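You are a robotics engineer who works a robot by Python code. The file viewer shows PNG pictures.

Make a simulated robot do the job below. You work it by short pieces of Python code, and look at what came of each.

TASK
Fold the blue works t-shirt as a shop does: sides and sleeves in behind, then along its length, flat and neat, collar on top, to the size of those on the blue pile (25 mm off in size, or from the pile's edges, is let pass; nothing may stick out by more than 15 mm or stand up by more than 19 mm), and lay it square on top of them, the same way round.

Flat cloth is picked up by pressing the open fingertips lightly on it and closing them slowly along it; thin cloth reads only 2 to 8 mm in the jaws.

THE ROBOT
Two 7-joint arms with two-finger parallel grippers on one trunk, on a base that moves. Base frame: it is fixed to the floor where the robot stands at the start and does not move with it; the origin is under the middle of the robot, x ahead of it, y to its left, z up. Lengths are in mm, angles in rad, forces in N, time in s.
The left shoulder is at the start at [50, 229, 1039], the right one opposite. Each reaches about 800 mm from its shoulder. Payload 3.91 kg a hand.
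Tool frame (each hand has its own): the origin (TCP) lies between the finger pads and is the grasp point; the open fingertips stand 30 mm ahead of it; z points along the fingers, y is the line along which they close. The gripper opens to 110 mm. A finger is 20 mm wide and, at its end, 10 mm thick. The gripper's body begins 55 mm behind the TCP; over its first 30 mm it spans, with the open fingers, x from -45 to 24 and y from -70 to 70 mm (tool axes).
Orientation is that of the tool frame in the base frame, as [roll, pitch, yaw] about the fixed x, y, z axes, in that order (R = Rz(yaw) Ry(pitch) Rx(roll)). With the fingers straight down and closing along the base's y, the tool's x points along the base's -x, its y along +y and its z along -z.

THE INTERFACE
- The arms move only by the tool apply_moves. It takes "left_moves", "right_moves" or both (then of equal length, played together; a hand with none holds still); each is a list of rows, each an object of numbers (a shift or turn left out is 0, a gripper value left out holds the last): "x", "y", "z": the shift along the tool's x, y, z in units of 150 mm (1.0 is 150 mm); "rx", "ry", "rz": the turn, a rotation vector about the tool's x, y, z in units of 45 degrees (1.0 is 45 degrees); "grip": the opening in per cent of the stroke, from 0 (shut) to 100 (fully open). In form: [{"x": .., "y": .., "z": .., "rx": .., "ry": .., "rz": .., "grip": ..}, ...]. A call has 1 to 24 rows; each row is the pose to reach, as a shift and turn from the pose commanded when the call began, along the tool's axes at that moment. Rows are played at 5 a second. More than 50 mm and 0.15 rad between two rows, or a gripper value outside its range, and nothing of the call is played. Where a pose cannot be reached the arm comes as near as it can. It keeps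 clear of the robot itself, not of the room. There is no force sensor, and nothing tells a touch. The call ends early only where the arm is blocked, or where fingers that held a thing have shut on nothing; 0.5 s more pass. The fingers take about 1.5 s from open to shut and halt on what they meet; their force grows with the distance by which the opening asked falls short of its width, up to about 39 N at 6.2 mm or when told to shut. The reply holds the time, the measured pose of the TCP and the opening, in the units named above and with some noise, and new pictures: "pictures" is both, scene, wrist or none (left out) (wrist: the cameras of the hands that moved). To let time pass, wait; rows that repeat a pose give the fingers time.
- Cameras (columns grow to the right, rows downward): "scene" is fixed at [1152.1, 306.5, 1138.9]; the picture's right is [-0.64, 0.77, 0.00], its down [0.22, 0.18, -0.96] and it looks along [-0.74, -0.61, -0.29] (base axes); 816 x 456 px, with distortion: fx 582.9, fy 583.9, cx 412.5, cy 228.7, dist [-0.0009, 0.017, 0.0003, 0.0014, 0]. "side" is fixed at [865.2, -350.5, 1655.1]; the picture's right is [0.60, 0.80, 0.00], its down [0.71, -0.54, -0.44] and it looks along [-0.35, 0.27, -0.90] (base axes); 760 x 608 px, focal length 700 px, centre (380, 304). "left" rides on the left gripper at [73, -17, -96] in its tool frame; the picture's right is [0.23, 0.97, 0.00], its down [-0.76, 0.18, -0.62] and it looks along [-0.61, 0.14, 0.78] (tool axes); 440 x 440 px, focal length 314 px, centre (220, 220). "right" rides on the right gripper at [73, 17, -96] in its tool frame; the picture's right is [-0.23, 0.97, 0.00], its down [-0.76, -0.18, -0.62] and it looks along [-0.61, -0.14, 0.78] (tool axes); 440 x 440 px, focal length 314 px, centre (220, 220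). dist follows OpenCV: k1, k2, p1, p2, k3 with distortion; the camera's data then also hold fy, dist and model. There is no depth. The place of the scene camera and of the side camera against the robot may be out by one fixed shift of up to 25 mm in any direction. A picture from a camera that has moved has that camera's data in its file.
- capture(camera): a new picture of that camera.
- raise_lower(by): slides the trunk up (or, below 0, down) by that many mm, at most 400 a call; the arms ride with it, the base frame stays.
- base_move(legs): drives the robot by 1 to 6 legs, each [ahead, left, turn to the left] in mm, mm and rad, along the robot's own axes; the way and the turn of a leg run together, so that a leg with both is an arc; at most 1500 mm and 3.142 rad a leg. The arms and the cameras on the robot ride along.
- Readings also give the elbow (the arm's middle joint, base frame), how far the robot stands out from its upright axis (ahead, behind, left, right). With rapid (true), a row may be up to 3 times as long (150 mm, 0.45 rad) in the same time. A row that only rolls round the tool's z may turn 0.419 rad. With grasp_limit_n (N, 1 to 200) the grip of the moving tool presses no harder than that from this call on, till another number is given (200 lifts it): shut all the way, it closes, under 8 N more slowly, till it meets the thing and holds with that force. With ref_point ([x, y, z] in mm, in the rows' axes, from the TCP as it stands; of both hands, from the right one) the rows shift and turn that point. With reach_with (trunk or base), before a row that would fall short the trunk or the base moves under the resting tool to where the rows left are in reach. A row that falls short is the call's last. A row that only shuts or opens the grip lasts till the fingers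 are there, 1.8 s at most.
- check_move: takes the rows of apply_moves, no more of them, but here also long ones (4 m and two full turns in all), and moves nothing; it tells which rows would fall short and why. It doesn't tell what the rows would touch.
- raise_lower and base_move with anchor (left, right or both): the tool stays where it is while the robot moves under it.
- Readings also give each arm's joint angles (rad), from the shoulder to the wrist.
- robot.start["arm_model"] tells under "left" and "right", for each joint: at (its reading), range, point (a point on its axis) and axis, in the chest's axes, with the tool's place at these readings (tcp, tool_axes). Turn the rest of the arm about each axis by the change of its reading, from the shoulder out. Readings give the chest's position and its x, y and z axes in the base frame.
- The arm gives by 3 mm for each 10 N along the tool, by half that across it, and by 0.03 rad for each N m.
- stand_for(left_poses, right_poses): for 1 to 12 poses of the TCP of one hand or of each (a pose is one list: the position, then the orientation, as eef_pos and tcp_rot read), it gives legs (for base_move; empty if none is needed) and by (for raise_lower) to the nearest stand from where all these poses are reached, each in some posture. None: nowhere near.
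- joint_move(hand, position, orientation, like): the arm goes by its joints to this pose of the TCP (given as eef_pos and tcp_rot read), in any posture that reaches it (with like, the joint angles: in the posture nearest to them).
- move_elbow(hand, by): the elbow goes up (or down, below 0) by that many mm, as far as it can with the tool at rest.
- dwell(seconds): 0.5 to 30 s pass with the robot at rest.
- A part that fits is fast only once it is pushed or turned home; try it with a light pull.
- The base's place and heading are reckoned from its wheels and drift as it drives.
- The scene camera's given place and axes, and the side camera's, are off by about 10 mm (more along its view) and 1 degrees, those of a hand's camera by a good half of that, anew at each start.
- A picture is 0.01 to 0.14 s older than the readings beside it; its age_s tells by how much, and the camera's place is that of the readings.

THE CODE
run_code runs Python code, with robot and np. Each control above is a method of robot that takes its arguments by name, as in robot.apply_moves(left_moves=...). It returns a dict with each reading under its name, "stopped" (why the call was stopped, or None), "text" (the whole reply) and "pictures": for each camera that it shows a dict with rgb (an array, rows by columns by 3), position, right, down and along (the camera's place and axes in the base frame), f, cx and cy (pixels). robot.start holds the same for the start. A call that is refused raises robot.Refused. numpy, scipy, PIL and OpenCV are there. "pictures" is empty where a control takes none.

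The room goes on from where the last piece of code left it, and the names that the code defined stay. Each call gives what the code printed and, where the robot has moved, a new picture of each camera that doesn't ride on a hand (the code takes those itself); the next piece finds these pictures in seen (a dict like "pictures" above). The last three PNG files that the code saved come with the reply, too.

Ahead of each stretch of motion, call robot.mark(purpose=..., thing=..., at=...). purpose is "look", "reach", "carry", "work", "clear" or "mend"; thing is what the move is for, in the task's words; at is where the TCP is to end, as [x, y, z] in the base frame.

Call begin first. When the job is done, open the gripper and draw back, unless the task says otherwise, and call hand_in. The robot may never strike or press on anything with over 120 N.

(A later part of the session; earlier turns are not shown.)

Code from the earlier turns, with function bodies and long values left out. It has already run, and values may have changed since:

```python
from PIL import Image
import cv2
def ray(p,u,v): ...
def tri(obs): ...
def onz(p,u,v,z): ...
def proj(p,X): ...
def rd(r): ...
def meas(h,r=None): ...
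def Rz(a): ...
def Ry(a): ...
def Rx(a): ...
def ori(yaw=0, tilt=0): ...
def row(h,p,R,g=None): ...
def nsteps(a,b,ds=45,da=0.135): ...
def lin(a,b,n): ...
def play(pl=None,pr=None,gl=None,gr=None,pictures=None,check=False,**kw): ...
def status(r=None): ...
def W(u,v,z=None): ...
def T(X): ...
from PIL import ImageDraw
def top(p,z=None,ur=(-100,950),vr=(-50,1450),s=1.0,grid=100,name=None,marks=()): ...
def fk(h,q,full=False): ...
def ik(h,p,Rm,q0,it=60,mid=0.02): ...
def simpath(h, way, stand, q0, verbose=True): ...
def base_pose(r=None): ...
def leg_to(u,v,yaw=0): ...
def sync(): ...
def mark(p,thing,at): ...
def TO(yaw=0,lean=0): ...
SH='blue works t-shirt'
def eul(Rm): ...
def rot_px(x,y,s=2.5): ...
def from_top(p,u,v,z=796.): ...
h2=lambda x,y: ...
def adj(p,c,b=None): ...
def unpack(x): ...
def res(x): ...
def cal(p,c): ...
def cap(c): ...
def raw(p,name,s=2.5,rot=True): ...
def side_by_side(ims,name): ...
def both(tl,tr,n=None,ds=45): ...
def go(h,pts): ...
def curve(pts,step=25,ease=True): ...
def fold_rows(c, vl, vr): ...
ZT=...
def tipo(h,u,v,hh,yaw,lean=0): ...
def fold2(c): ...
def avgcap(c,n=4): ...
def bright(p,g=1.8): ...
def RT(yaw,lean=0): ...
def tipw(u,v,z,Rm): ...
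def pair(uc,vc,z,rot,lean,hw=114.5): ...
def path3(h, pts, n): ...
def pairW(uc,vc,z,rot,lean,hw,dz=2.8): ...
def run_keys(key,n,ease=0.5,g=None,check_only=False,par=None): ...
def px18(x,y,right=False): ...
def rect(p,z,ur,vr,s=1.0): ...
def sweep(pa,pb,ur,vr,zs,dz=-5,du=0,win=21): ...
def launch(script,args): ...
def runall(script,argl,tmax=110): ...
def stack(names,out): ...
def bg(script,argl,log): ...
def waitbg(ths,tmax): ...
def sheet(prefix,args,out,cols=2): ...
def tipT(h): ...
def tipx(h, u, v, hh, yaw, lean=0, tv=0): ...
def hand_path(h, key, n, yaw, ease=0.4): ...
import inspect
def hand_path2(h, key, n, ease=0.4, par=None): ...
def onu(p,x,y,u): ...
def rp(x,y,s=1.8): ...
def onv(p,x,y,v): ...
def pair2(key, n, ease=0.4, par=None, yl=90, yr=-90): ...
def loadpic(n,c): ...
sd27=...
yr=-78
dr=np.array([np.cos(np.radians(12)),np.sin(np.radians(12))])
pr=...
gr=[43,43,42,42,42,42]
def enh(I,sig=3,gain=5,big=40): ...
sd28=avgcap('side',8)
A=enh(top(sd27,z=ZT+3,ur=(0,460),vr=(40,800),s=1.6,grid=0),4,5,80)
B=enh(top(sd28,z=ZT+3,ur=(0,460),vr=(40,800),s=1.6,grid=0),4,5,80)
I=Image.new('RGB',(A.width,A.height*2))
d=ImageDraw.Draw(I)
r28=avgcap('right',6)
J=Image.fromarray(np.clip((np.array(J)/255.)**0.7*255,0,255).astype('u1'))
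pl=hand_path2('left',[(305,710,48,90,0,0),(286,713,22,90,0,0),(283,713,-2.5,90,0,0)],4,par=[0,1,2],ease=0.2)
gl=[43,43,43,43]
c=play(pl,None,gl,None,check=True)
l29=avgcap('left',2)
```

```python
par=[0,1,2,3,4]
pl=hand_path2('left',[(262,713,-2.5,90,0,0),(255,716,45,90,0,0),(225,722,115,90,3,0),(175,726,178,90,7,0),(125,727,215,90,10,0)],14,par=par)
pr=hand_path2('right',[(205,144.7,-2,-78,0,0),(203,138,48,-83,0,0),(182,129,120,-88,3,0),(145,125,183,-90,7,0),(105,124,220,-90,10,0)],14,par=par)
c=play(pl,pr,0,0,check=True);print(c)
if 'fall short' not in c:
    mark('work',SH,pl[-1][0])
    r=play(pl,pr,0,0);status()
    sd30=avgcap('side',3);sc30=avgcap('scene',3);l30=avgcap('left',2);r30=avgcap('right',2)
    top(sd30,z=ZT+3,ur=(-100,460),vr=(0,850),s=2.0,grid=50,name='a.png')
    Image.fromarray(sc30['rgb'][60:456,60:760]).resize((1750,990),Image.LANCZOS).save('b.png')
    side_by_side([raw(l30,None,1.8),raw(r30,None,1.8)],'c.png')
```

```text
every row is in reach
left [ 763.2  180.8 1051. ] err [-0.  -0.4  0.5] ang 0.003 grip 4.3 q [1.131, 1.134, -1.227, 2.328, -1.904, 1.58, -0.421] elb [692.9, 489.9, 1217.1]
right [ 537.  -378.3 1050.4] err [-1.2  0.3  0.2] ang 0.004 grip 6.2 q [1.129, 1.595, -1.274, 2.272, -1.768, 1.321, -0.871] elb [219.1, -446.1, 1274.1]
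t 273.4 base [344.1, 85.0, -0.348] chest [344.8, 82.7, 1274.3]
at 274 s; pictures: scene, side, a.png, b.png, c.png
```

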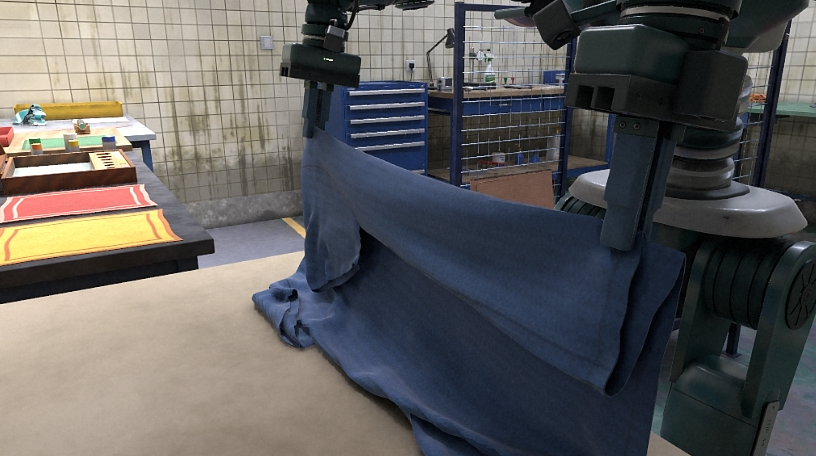

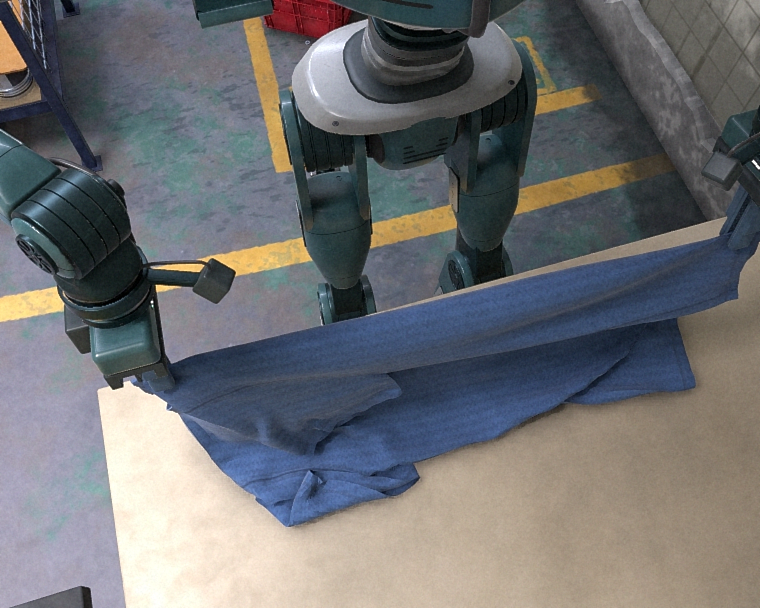

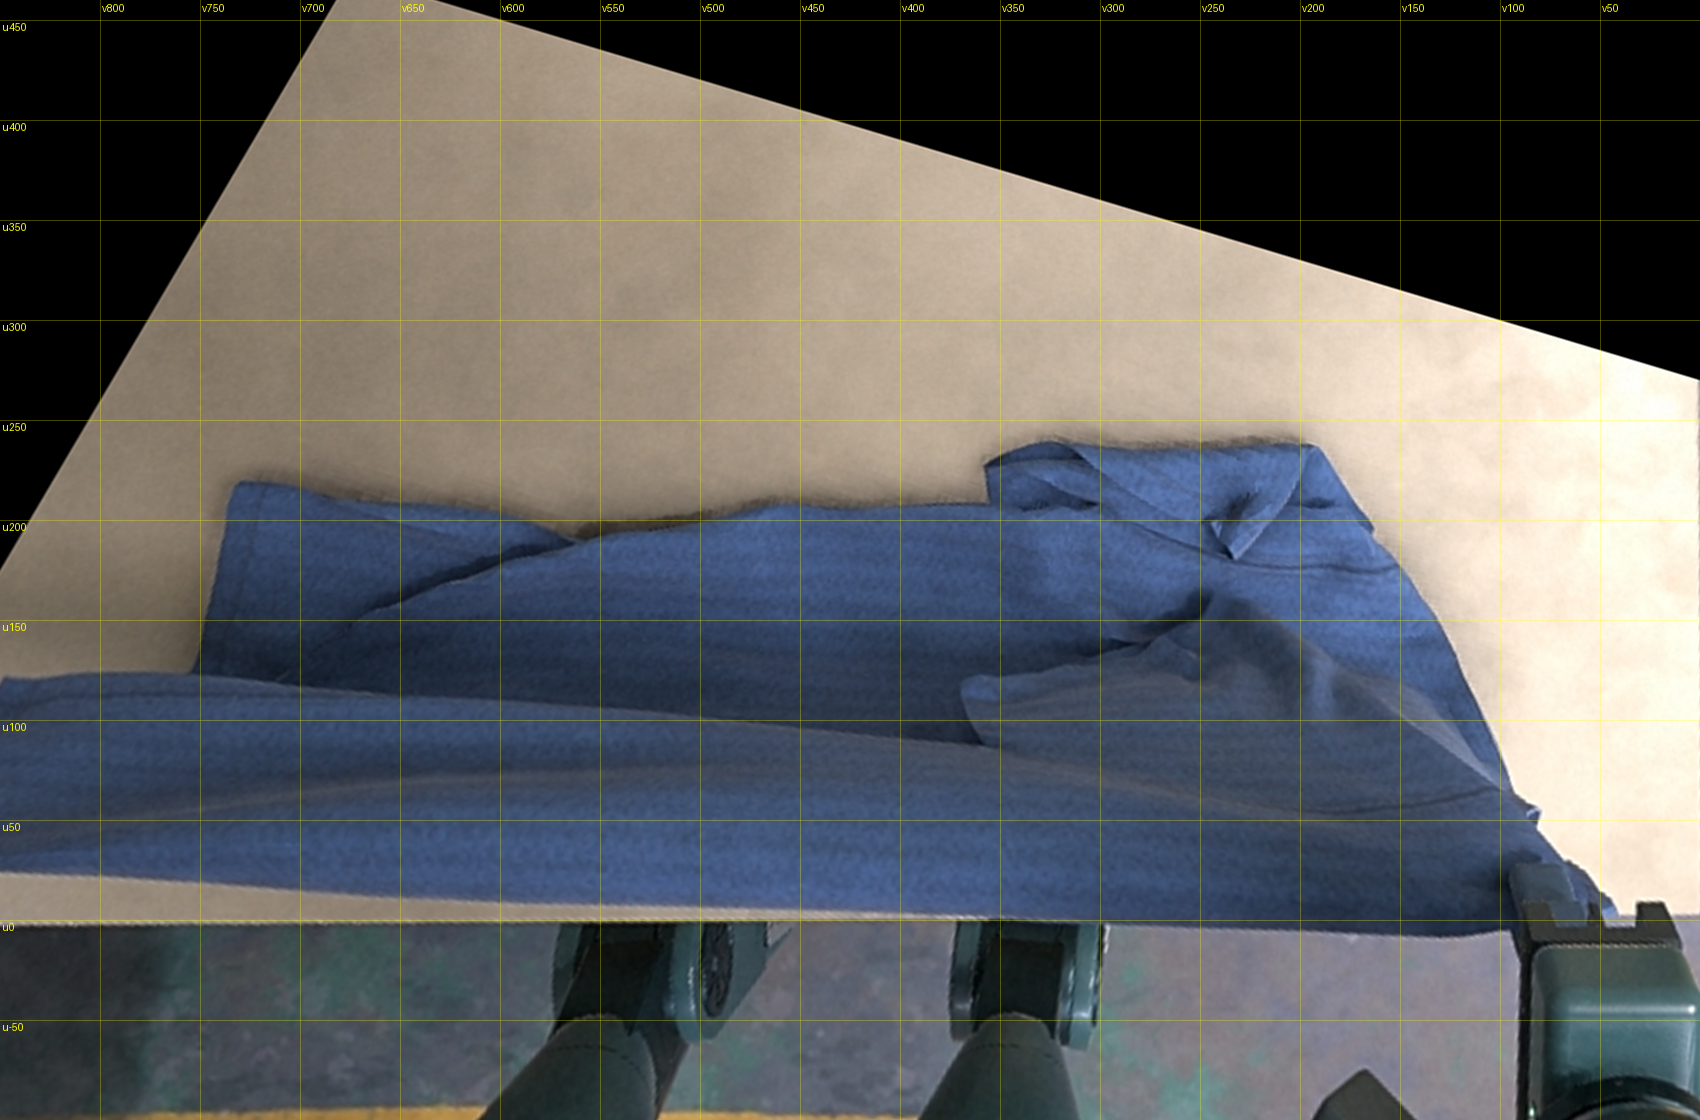

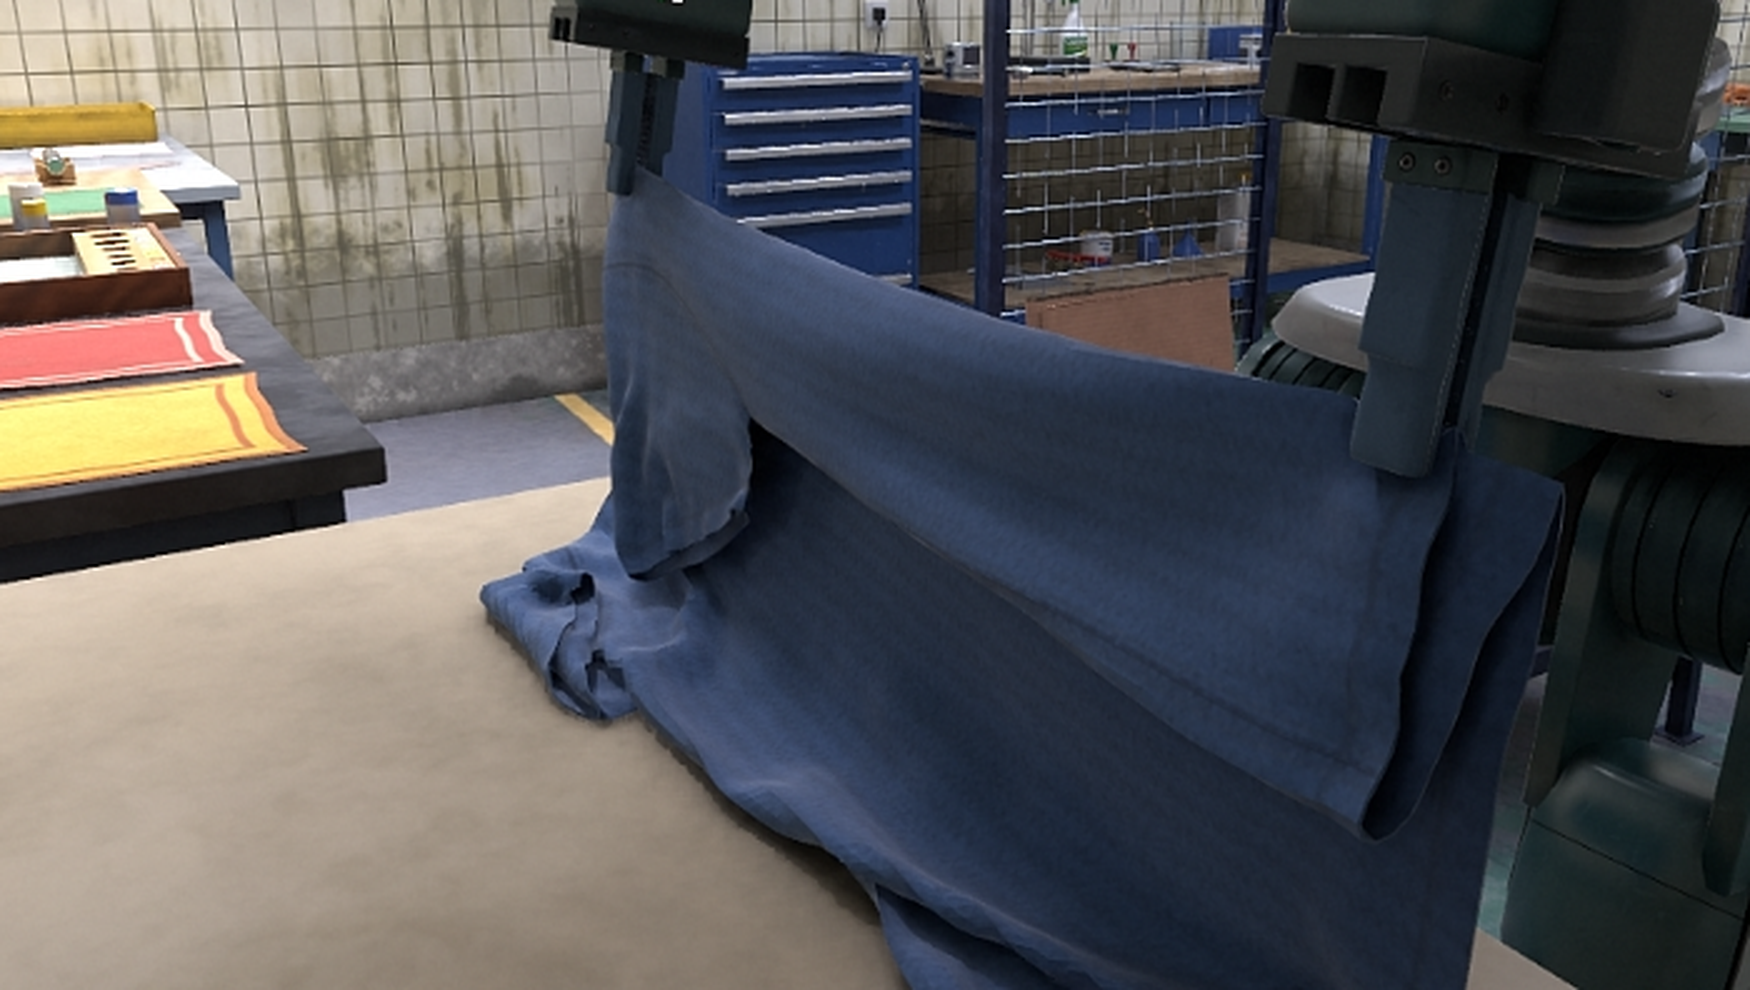

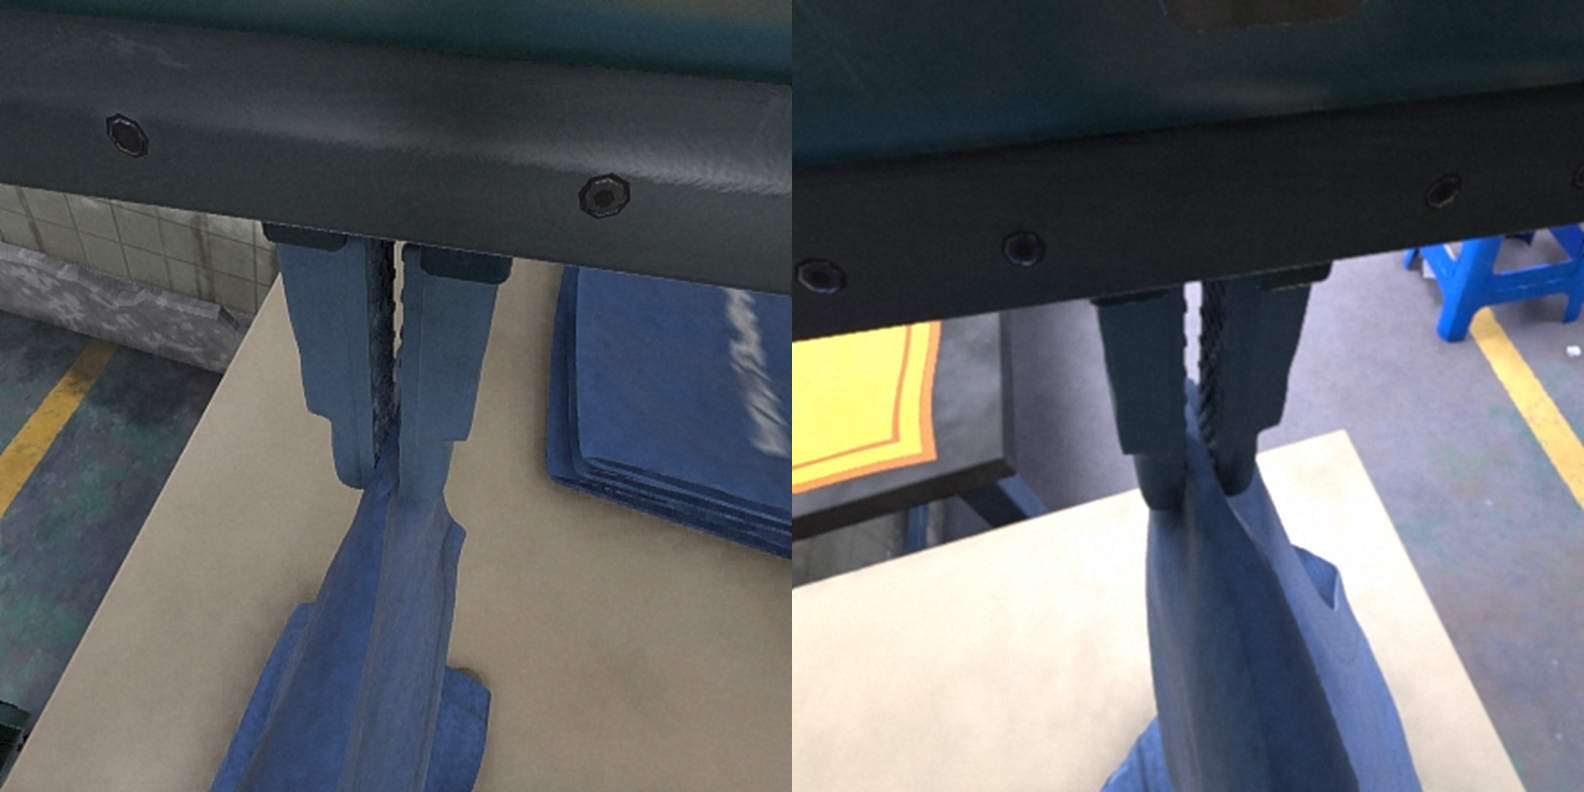

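```python
for uu in (50,80,110):
  for le in (0,15,30,45):
    keys=[(115,217.5,10,727,124,20),((115+uu)/2+20,370,(10+le)/2,729,121,10),(uu,515,le,730,120,0)]
    pl,pr=pair2(keys,12)
    print(uu,le,play(pl,pr,0,0,check=True)[:230])
print(robot.start['arm_model']['left'].keys() if isinstance(robot.start['arm_model']['left'],dict) else None)
print([j['range'] for j in robot.start['arm_model']['left']['joints']] if 'joints' in robot.start['arm_model']['left'] else robot.start['arm_model']['left'])
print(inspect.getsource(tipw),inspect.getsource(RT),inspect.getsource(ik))
```

```text
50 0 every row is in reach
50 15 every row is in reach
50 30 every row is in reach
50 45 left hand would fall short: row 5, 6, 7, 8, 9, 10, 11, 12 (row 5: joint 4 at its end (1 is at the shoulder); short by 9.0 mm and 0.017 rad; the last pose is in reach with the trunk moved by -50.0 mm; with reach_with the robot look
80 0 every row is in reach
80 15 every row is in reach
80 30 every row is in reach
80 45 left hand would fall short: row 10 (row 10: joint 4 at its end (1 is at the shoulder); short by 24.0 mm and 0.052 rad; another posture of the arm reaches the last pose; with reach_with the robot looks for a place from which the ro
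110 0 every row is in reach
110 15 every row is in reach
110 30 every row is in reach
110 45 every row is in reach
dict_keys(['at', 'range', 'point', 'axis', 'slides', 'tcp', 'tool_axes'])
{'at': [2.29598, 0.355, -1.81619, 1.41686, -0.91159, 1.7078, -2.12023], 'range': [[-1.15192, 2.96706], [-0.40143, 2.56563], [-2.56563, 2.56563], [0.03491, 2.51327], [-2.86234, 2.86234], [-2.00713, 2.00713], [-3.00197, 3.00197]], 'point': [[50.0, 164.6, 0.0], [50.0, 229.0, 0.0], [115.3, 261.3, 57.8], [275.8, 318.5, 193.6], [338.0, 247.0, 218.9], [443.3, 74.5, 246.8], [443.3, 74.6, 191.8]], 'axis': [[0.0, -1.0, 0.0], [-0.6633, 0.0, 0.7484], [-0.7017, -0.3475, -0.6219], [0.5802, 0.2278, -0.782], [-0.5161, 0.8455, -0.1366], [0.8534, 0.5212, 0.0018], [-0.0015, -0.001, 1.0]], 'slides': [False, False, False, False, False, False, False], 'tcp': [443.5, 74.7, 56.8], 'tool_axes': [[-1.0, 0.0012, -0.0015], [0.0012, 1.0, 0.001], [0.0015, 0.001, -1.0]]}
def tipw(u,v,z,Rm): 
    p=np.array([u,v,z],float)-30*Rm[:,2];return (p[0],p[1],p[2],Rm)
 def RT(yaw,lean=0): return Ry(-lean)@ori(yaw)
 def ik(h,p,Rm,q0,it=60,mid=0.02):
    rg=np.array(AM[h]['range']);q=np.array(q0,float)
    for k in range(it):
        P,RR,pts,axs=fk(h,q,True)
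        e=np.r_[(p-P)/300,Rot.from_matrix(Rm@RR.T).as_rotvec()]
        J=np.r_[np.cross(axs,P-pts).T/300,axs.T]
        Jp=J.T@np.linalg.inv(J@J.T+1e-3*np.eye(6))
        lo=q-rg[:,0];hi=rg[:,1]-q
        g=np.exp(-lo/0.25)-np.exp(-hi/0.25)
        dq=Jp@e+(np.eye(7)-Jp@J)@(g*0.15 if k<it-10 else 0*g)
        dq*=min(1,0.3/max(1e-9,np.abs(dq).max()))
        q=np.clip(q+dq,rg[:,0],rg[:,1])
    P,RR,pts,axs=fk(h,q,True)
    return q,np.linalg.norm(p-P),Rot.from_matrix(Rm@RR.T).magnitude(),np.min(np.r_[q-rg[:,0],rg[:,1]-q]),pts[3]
at 274 s; pictures: scene, side
```

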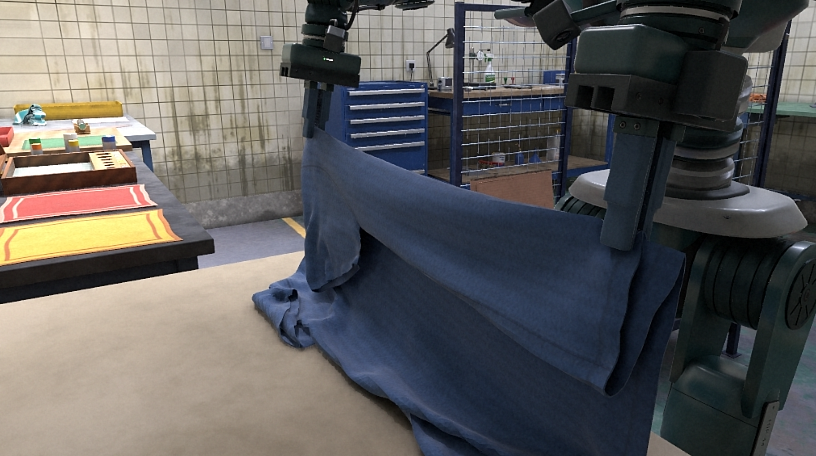

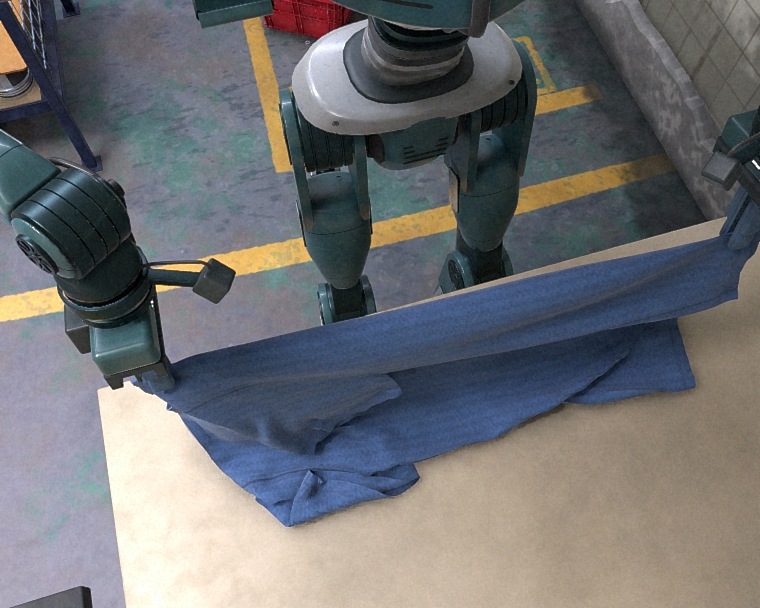

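```python
for uu in (-20,15):
    keys=[(115,217.5,10,727,124,20),((115+uu)/2+20,370,8,729,121,10),(uu,515,5,730,120,0)]
    pl,pr=pair2(keys,12)
    print(uu,play(pl,pr,0,0,check=True)[:230])
for dz in (0,60,100):
  for ue,le in ((450,-15),(450,0),(480,-15),(480,0),(480,10)):
    keys=[(115,217.5,10,727,124,20),(30,515,10,730,120,0),(60,400+dz,10,730,120,0),(250,200+dz,8,730,120,0),(ue-40,30+dz,le,730,120,0),(ue,10+dz,le,730,120,0)]
    pl,pr=pair2(keys,20,ease=0)
    print(dz,ue,le,play(pl,pr,0,0,check=True)[:260])
```

```text
-20 every row is in reach
15 every row is in reach
0 450 -15 left hand would fall short: row 18, 19, 20 (row 18: joint 4 at its end (1 is at the shoulder); short by 19.0 mm and 0.035 rad; no clear posture reaches the last pose from here; it does with the base 200.0 mm ahead and 0.0 to the left; with reach_with the robot
0 450 0 left hand would fall short: row 19, 20 (row 19: joint 4 at its end (1 is at the shoulder); short by 23.0 mm and 0.0 rad; no clear posture reaches the last pose from here; it does with the base 100.0 mm ahead and 0.0 to the left and the trunk moved by -150.0; w
0 480 -15 left hand would fall short: row 18, 19, 20 (row 18: the arm is stretched; short by 39.0 mm and 0.07 rad; no clear posture reaches the last pose from here; it does with the base 200.0 mm ahead and 0.0 to the left and the trunk moved by -150.0; with reach_with t
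0 480 0 left hand would fall short: row 19, 20 (row 19: the arm is stretched; short by 50.0 mm and 0.017 rad; no clear posture reaches the last pose from here; it does with the base 200.0 mm ahead and 0.0 to the left; with reach_with the robot looks for a place from w
0 480 10 left hand would fall short: row 19, 20 (row 19: the arm is stretched; short by 16.0 mm and 0.0 rad; no clear posture reaches the last pose from here; it does with the base 100.0 mm ahead and 0.0 to the left and the trunk moved by -150.0; with reach_with the ro
60 450 -15 left hand would fall short: row 18, 19, 20 (row 18: the arm is stretched; short by 12.0 mm and 0.017 rad; no clear posture reaches the last pose from here; it does with the base 200.0 mm ahead and 0.0 to the left; with reach_with the robot looks for a place fr
60 450 0 left hand would fall short: row 19, 20 (row 19: the arm is stretched; short by 8.0 mm and 0.0 rad; no clear posture reaches the last pose from here; it does with the base 100.0 mm ahead and 0.0 to the left; with reach_with the robot looks for a place from whic
60 480 -15 left hand would fall short: row 18, 19, 20 (row 18: the arm is stretched; short by 34.0 mm and 0.052 rad; no clear posture reaches the last pose from here; it does with the base 200.0 mm ahead and 0.0 to the left; with reach_with the robot looks for a place fr
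60 480 0 left hand would fall short: row 19, 20 (row 19: the arm is stretched; short by 36.0 mm and 0.017 rad; no clear posture reaches the last pose from here; it does with the base 200.0 mm ahead and 0.0 to the left; with reach_with the robot looks for a place from w
60 480 10 left hand would fall short: row 20 (row 20: the arm is stretched; short by 47.0 mm and 0.0 rad; no clear posture reaches the last pose from here; it does with the base 100.0 mm ahead and 0.0 to the left; with reach_with the robot looks for a place from which t
100 450 -15 left hand would fall short: row 18, 19, 20 (row 18: the arm is stretched; short by 9.0 mm and 0.017 rad; no clear posture reaches the last pose from here; it does with the base 200.0 mm ahead and 0.0 to the left; with reach_with the robot looks for a place fro
100 450 0 left hand would fall short: row 20 (row 20: the arm is stretched; short by 45.0 mm and 0.0 rad; no clear posture reaches the last pose from here; it does with the base 100.0 mm ahead and 0.0 to the left; with reach_with the robot looks for a place from which t
100 480 -15 left hand would fall short: row 18, 19, 20 (row 18: the arm is stretched; short by 32.0 mm and 0.052 rad; no clear posture reaches the last pose from here; it does with the base 200.0 mm ahead and 0.0 to the left; with reach_with the robot looks for a place fr
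100 480 0 left hand would fall short: row 19, 20 (row 19: the arm is stretched; short by 29.0 mm and 0.0 rad; no clear posture reaches the last pose from here; it does with the base 200.0 mm ahead and 0.0 to the left; with reach_with the robot looks for a place from whi
100 480 10 left hand would fall short: row 20 (row 20: the arm is stretched; short by 37.0 mm and 0.0 rad; no clear posture reaches the last pose from here; it does with the base 100.0 mm ahead and 0.0 to the left; with reach_with the robot looks for a place from which t
at 274 s; pictures: scene, side
```

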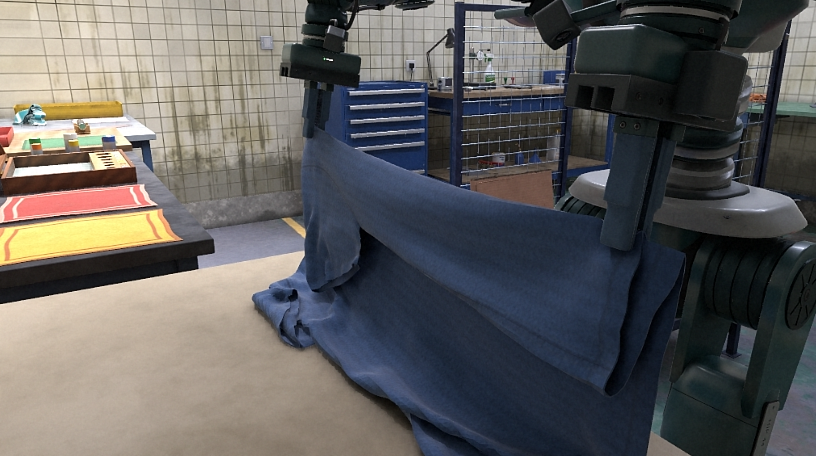

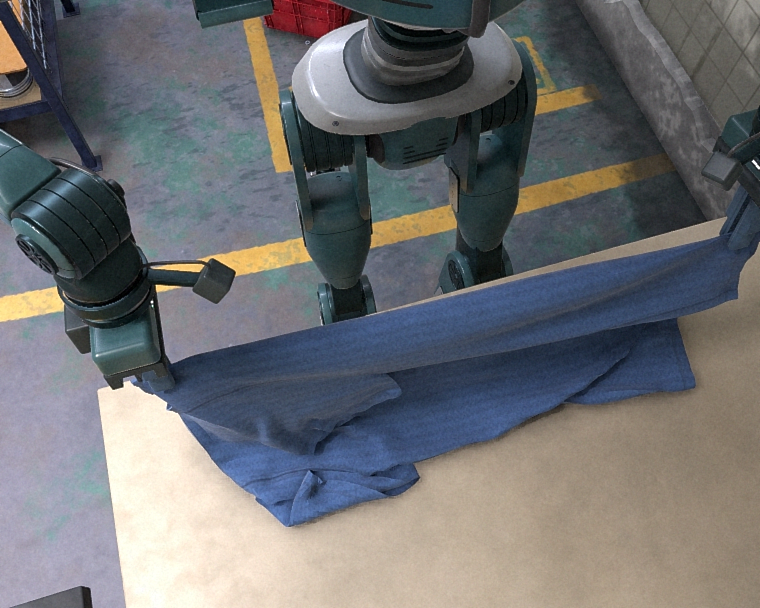

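```python
keys=[(115,217.5,10,727,124,20),(112,330,10,729,122,10),(85,440,9,730,120,3),(30,510,7,730,120,0),(-25,525,5,730,120,0)]
pl,pr=pair2(keys,18,ease=0.6)
keys2=[(-25,525,5,730,120),(-26,430,5,730,120),(-3,383,5,730,120),(100,276,5,730,120),(200,177,6,730,120),(300,82,8,730,120),(362,32,10,730,120),(400,12,11,730,120)]
pl2,pr2=pair2(keys2,24,ease=0.4)
print(play(pl[2::3]+pl2[1::2],pr[2::3]+pr2[1::2],0,0,check=True))
c=play(pl,pr,0,0,check=True);print(c)
if 'fall short' not in c:
    mark('work',SH,pl[-1][0])
    r=play(pl,pr,0,0);status()
    sc31=avgcap('scene',3);l31=avgcap('left',2);r31=avgcap('right',2)
    Image.fromarray(np.clip((sc31['rgb'][0:456,250:816]/255.)**0.7*255,0,255).astype('u1')).resize((1415,1140),Image.LANCZOS).save('b.png')
    side_by_side([raw(l31,None,1.8),raw(r31,None,1.8)],'c.png')
```

```text
left hand would fall short: row 9, 10 (row 9: joint 4 at its end (1 is at the shoulder); short by 38.0 mm and 0.0 rad; another posture of the arm reaches the last pose; with reach_with the robot looks for a place from which the rows are in reach)
right hand would fall short: row 18 (row 18: the arm is stretched; short by 5.0 mm and 0.0 rad; the last pose is in reach with the trunk moved by -50.0 mm; with reach_with the robot looks for a place from which the rows are in reach)
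every row is in reach
left [ 625.4  234.5 1358.6] err [-0.3  0.1  0.3] ang 0.007 grip 4.3 q [2.468, 1.105, -1.358, 2.217, -0.641, 2.009, -0.187] elb [652.0, 498.9, 1401.0]
right [ 415.9 -338.  1358.1] err [-1.2  0.8 -0.1] ang 0.004 grip 6.2 q [0.726, 2.313, -0.058, 2.098, -0.693, 1.784, -1.223] elb [118.0, -322.1, 1445.1]
t 280.5 base [344.1, 85.0, -0.348] chest [344.8, 82.6, 1275.6]
at 282 s; pictures: scene, side, b.png, c.png
```

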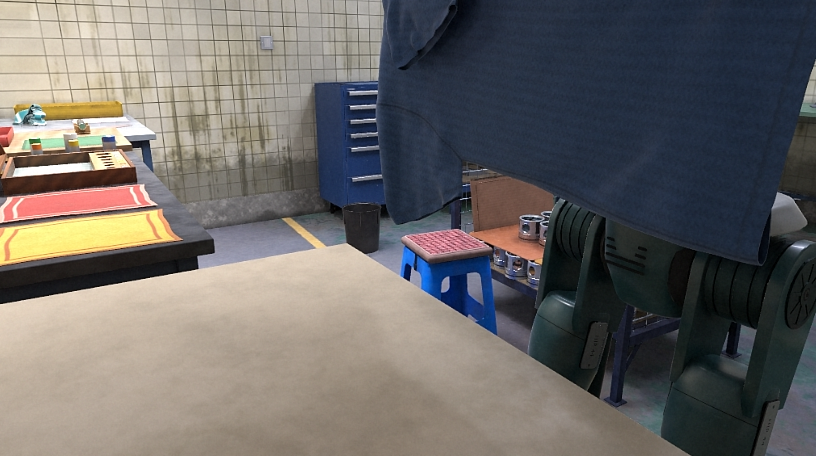

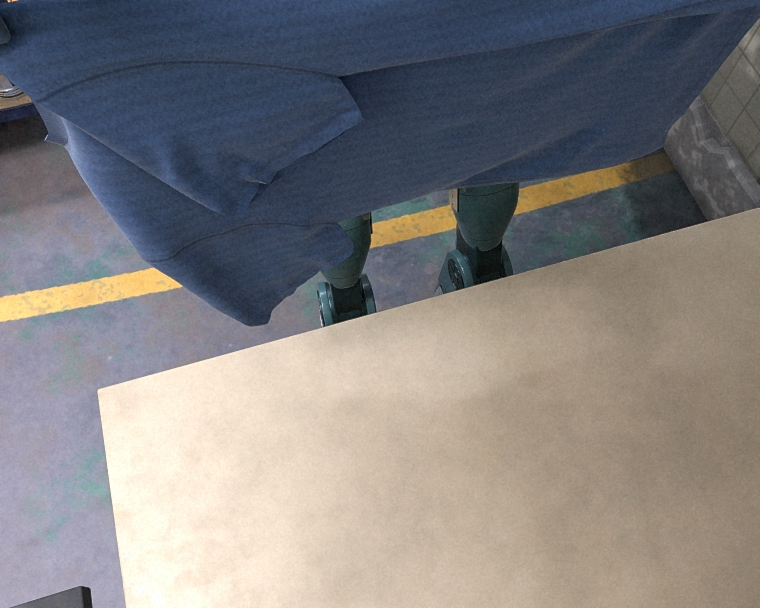

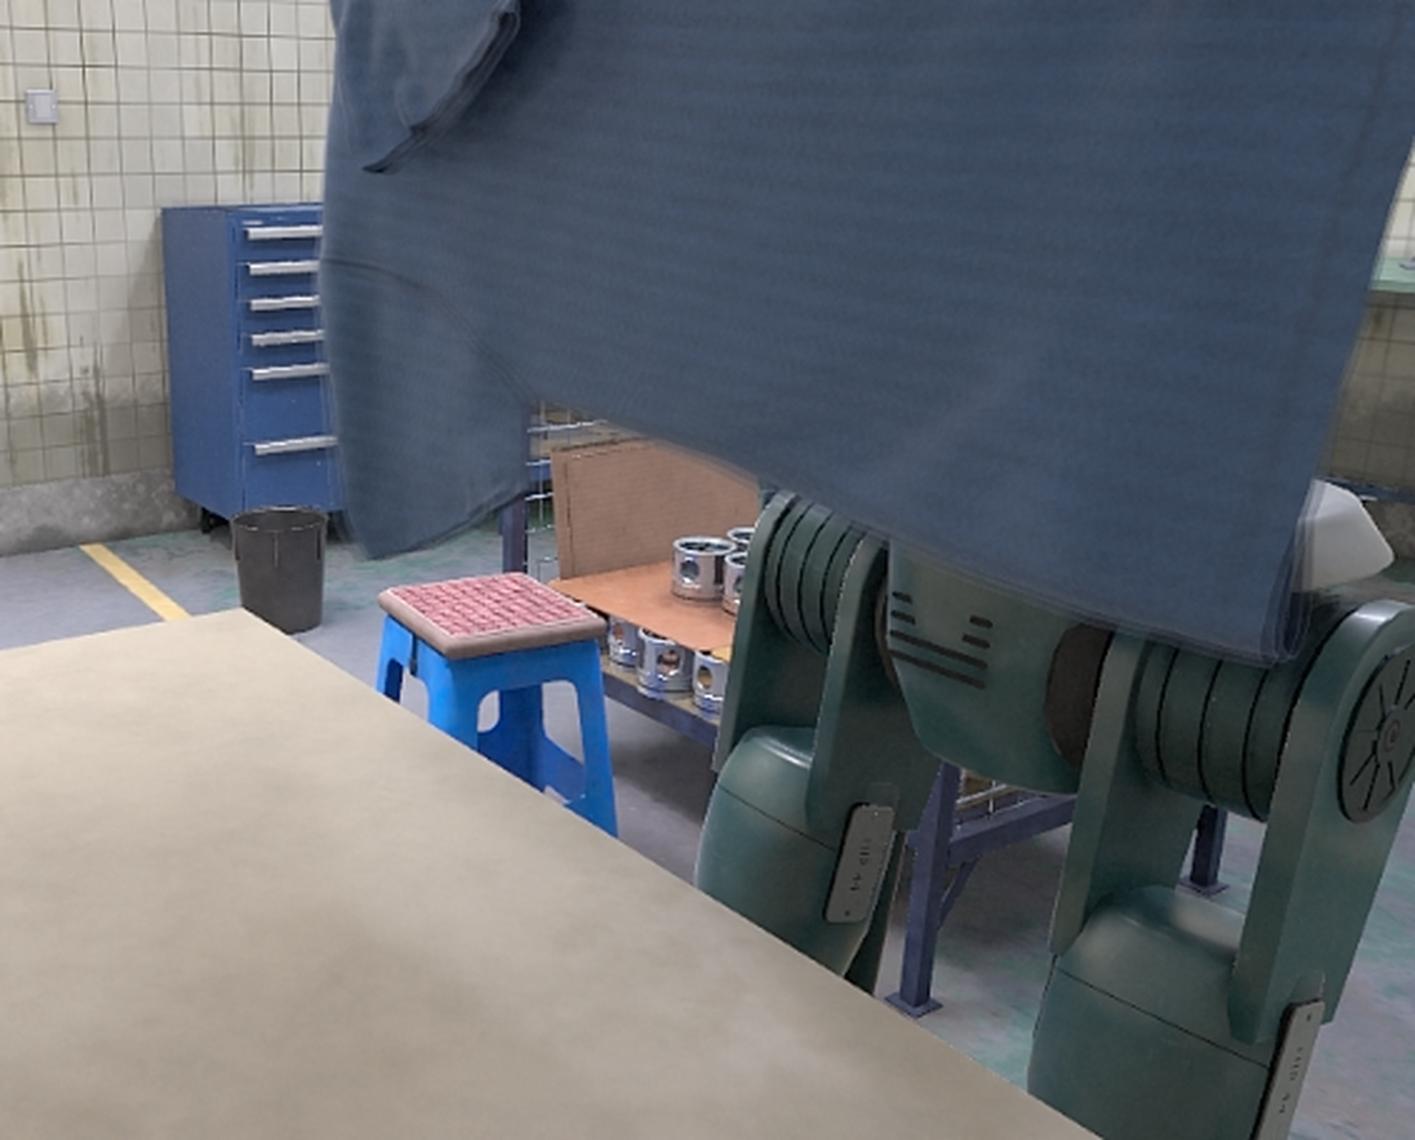

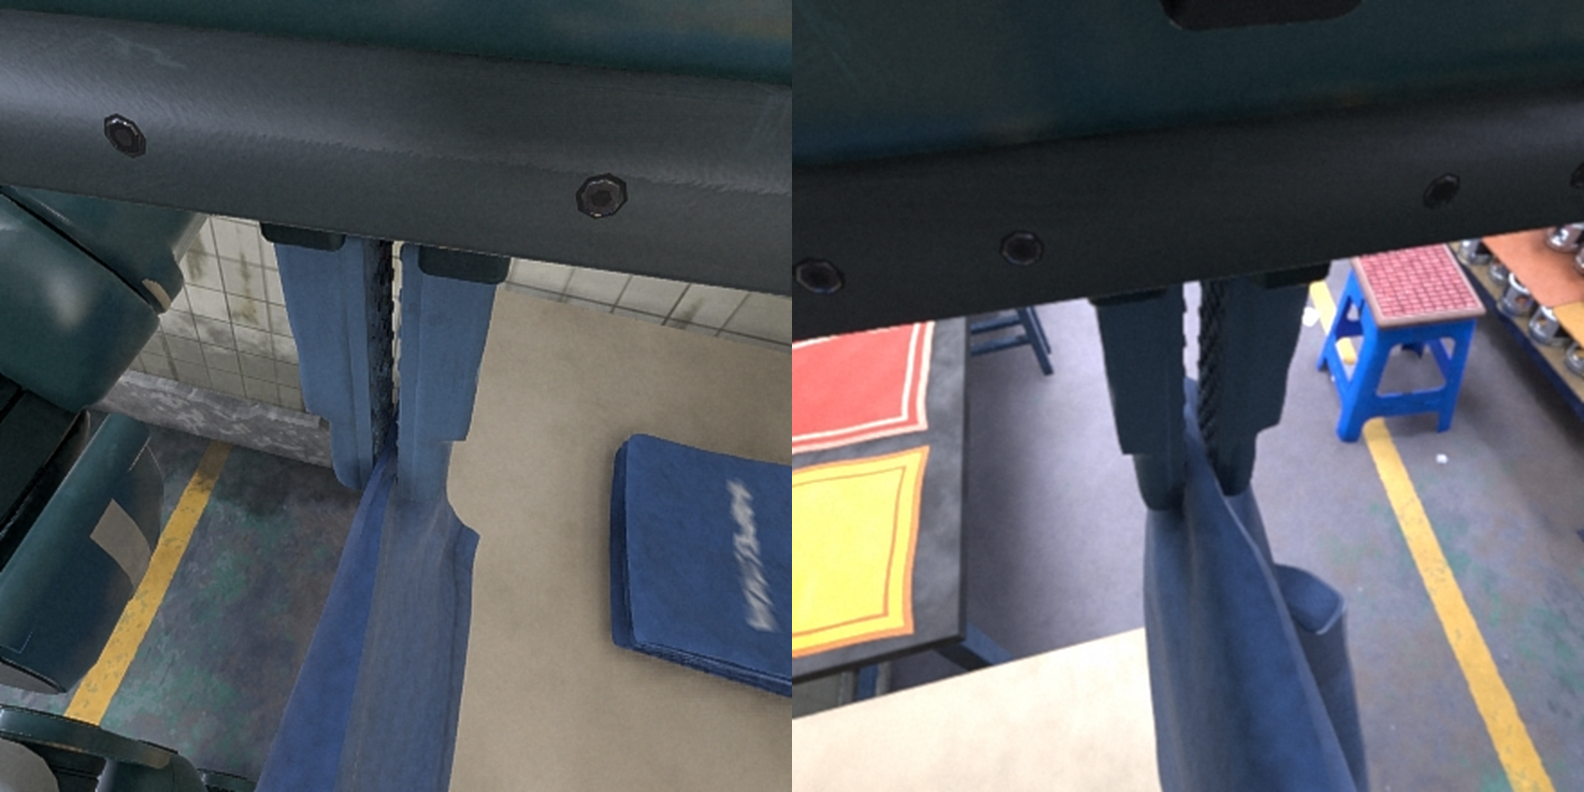

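```python
sc31=cap('scene');sd31=cap('side')
side_by_side([Image.fromarray(np.clip((sc31['rgb']/255.)**0.7*255,0,255).astype('u1')),Image.fromarray(sd31['rgb'])],'a.png')
for nm,a,b in [('sleeveB tip',(398,224),(258,325)),('hemB',(762,265),(667,148)),('pitB',(462,160),(322,225)),('sleeveA tip',(400,68),(240,213)),('armholeB',(379,103),(158,262))]:
    X,e=tri([(sc31,*a),(sd31,*b)]);print(nm,T(X),e)
for dz in (100,130):
  for ue,le in ((400,0),(410,5)):
    keys2=[(-25,525,5,730,120),(0,378+dz+0,0,730,120),(100,276+dz,-5,730,120),(200,177+dz,-5,730,120),(300,82+dz,-3,730,120),(ue-38,32+dz,le,730,120),(ue,12+dz,le,730,120)]
    pl2,pr2=pair2(keys2,24,ease=0.4)
    print(dz,ue,le,play(pl2,pr2,0,0,check=True)[:400])
```

```text
sleeveB tip [ 14.6 219.8 891.2] [1.9, 1.9]
hemB [-24.6 744.1 980.9] [3.6, 3.6]
pitB [-31.2 319.3 999.6] [2.8, 2.8]
sleeveA tip [  18.7  238.5 1123.1] [0.5, 0.5]
armholeB [   9.6  150.6 1068.6] [3.0, 3.0]
100 400 0 right hand would fall short: row 19, 20, 21, 22, 23, 24 (row 19: joint 1, 2 at its end (1 is at the shoulder); short by 20.0 mm and 0.017 rad; the last pose is in reach with the trunk moved by -50.0 mm; with reach_with the robot looks for a place from which the rows are in reach)
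100 410 5 right hand would fall short: row 19, 20, 21, 22, 23, 24 (row 19: joint 1, 2 at its end (1 is at the shoulder); short by 26.0 mm and 0.035 rad; the last pose is in reach with the trunk moved by -50.0 mm; with reach_with the robot looks for a place from which the rows are in reach)
130 400 0 right hand would fall short: row 19, 20, 21, 22, 23, 24 (row 19: joint 1, 2 at its end (1 is at the shoulder); short by 6.0 mm and 0.0 rad; the last pose is in reach with the trunk moved by -50.0 mm; with reach_with the robot looks for a place from which the rows are in reach)
130 410 5 right hand would fall short: row 19, 20, 21, 22, 23, 24 (row 19: joint 1, 2 at its end (1 is at the shoulder); short by 7.0 mm and 0.0 rad; another posture of the arm reaches the last pose; with reach_with the robot looks for a place from which the rows are in reach)
at 283 s; pictures: scene, side, a.png
```

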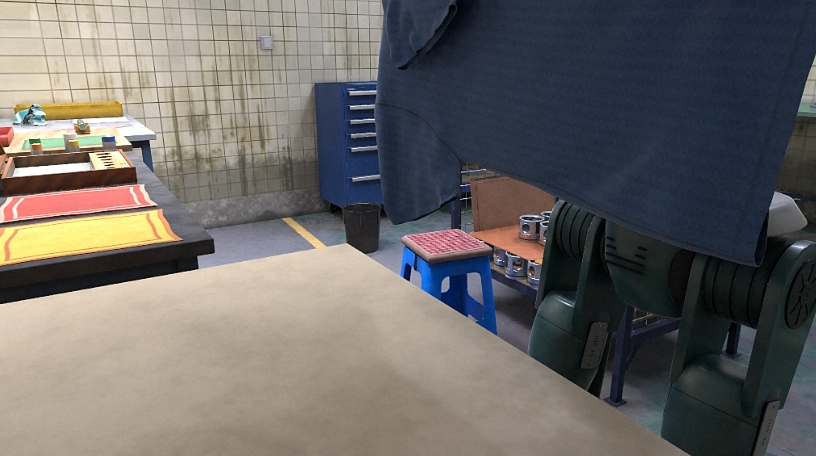

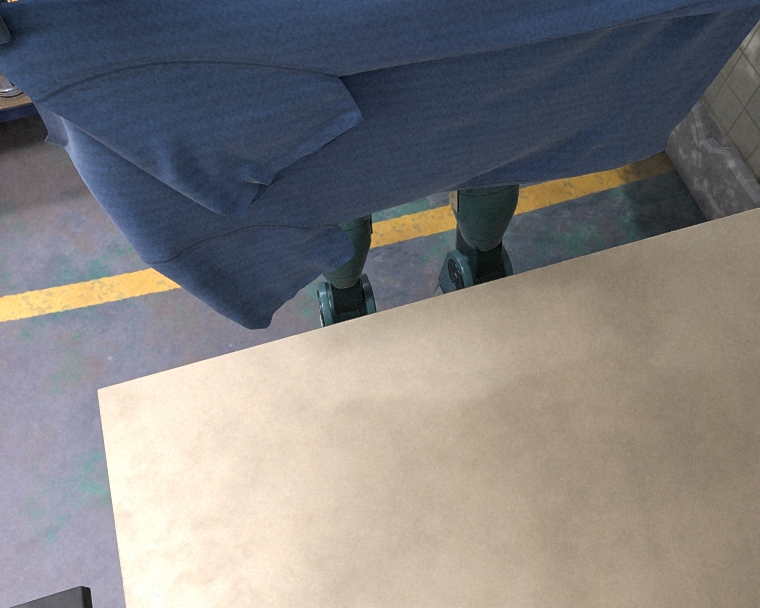

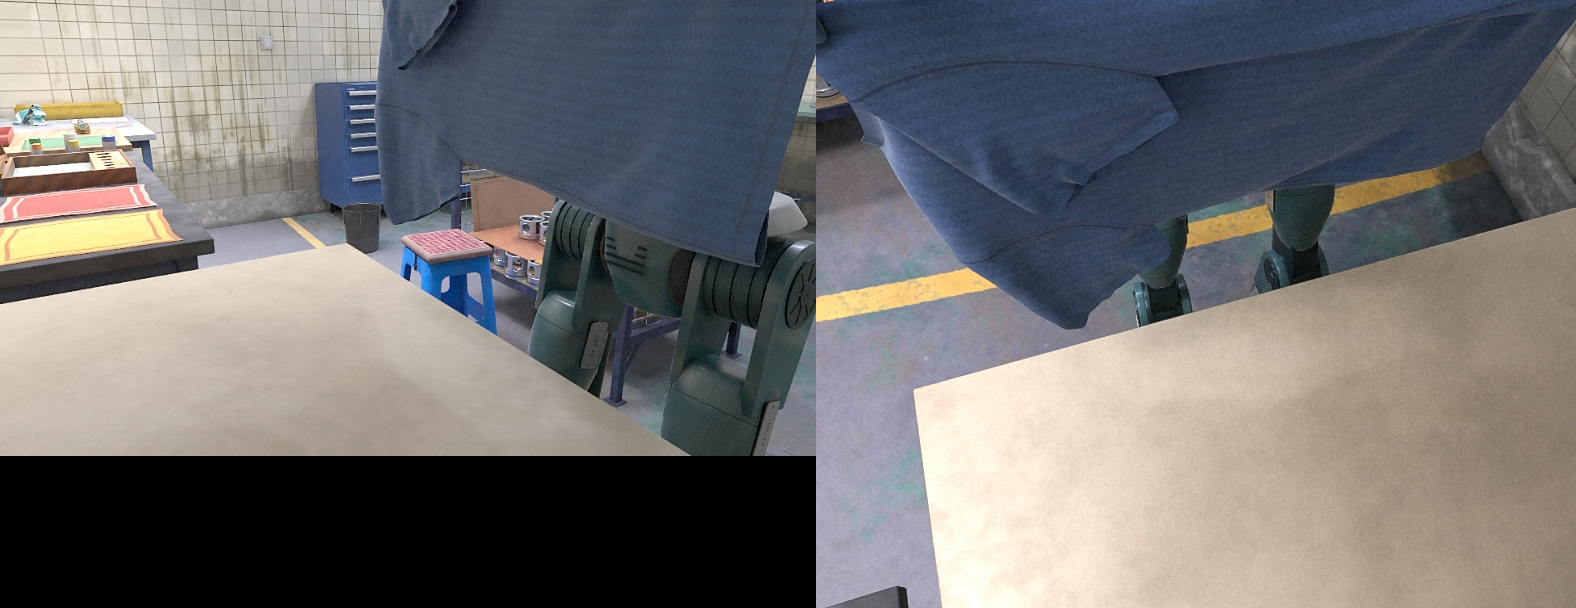

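```python
def tryk(keys,n=24,**k):
    pl2,pr2=pair2(keys,n,**k);t=play(pl2,pr2,0,0,check=True)
    return ' | '.join(x[:150] for x in t.split('\n'))
for l0 in (-12,-22):
  for ue,le in ((385,5),(395,12)):
    keys2=[(-25,525,5,730,120),(-55,480,l0+3,730,120),(-52,425,l0,730,120),(-10,382,l0,730,120),(100,272,l0/2,730,120),(200,173,-3,730,120),(295,80,3,730,120),(ue-35,30,le,730,120),(ue,12,le,730,120)]
    print(l0,ue,le,tryk(keys2,ease=0.3))
```

```text
-12 385 5 right hand would fall short: row 18, 19, 20, 21, 22, 23, 24 (row 18: joint 1, 2 at its end (1 is at the shoulder); short by 6.0 mm and 0.0 rad; the la
-12 395 12 right hand would fall short: row 18, 19, 20, 21, 22, 23, 24 (row 18: joint 1, 2 at its end (1 is at the shoulder); short by 14.0 mm and 0.017 rad; ano
-22 385 5 right hand would fall short: row 18, 19, 20, 21, 22, 23, 24 (row 18: joint 1, 2 at its end (1 is at the shoulder); short by 5.0 mm and 0.0 rad; the la
-22 395 12 right hand would fall short: row 18, 19, 20, 21, 22, 23, 24 (row 18: joint 1, 2 at its end (1 is at the shoulder); short by 13.0 mm and 0.0 rad; anoth
at 283 s; pictures: scene, side
```

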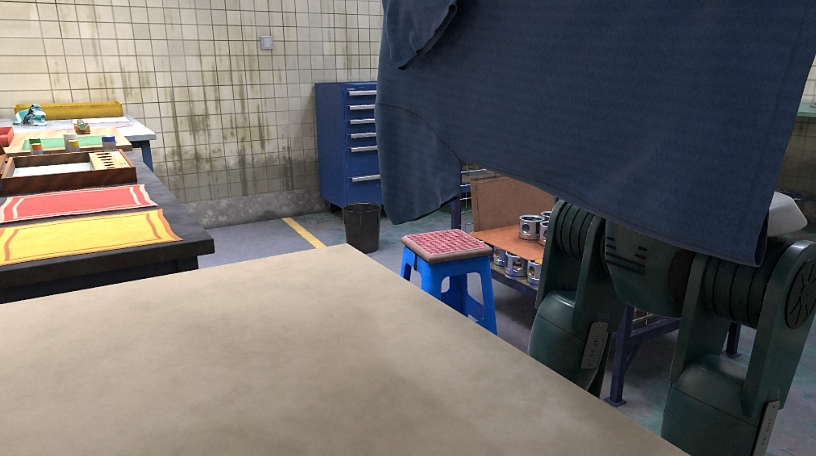

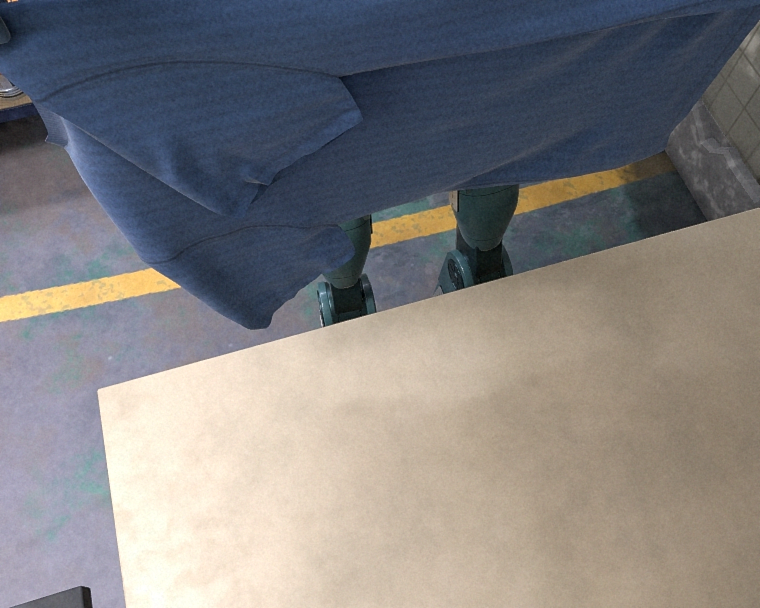

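```python
res=[]
for l0 in (-12,0,10):
  for l1 in (-15,0,15,30):
    for l2 in (0,20,35):
        keys2=[(-25,525,5,730,120),(-45,470,l0,730,120),(-10,385,(l0+l1)/2,730,120),(70,305,l1,730,120),(160,215,l2,730,120),(290,86,(l2+10)/2,730,120),(385,12,10,730,120)]
        t=tryk(keys2,ease=0.0)
        print(l0,l1,l2,t[:20] if 'every' in t else [x[:6]+x[x.find('('):x.find('(')+34] for x in t.split(' | ')])
```

```text
-12 -15 0 ['right (row 19: joint 1, 2 at its end (1 ']
-12 -15 20 ['right (row 20: joint 1, 2 at its end (1 ']
-12 -15 35 every row is in reac
-12 0 0 every row is in reac
-12 0 20 every row is in reac
-12 0 35 ['left h(row 12: joint 4 at its end (1 is ']
-12 15 0 ['left h(row 5: joint 4 at its end (1 is a']
-12 15 20 ['left h(row 5: joint 4 at its end (1 is a']
-12 15 35 ['left h(row 5: joint 4 at its end (1 is a']
-12 30 0 ['left h(row 5: joint 4 at its end (1 is a', 'right (row 7: joint 4 at its end (1 is a']
-12 30 20 ['left h(row 5: joint 4 at its end (1 is a', 'right (row 7: joint 4 at its end (1 is a']
-12 30 35 ['left h(row 5: joint 4 at its end (1 is a', 'right (row 7: joint 4 at its end (1 is a']
0 -15 0 every row is in reac
0 -15 20 ['right (row 20: joint 1, 2 at its end (1 ']
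0 -15 35 every row is in reac
0 0 0 ['left h(row 5: joint 4 at its end (1 is a']
0 0 20 ['left h(row 5: joint 4 at its end (1 is a']
0 0 35 ['left h(row 5: joint 4 at its end (1 is a']
0 15 0 ['left h(row 4: joint 4 at its end (1 is a']
0 15 20 ['left h(row 4: joint 4 at its end (1 is a']
0 15 35 ['left h(row 4: joint 4 at its end (1 is a']
0 30 0 ['left h(row 4: joint 4 at its end (1 is a', 'right (row 6: joint 4 at its end (1 is a']
0 30 20 ['left h(row 4: joint 4 at its end (1 is a', 'right (row 6: joint 4 at its end (1 is a']
0 30 35 ['left h(row 4: joint 4 at its end (1 is a', 'right (row 6: joint 4 at its end (1 is a']
10 -15 0 ['left h(row 3: joint 4 at its end (1 is a']
10 -15 20 ['left h(row 3: joint 4 at its end (1 is a', 'right (row 20: joint 1, 2 at its end (1 ']
10 -15 35 ['left h(row 3: joint 4 at its end (1 is a']
10 0 0 ['left h(row 3: joint 4 at its end (1 is a']
10 0 20 ['left h(row 3: joint 4 at its end (1 is a']
10 0 35 ['left h(row 3: joint 4 at its end (1 is a']
10 15 0 ['left h(row 3: joint 4 at its end (1 is a']
10 15 20 ['left h(row 3: joint 4 at its end (1 is a']
10 15 35 ['left h(row 3: joint 4 at its end (1 is a']
10 30 0 ['left h(row 3: joint 4 at its end (1 is a', 'right (row 5: joint 4 at its end (1 is a']
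10 30 20 ['left h(row 3: joint 4 at its end (1 is a', 'right (row 5: joint 4 at its end (1 is a']
10 30 35 ['left h(row 3: joint 4 at its end (1 is a', 'right (row 5: joint 4 at its end (1 is a']
at 283 s; pictures: scene, side
```

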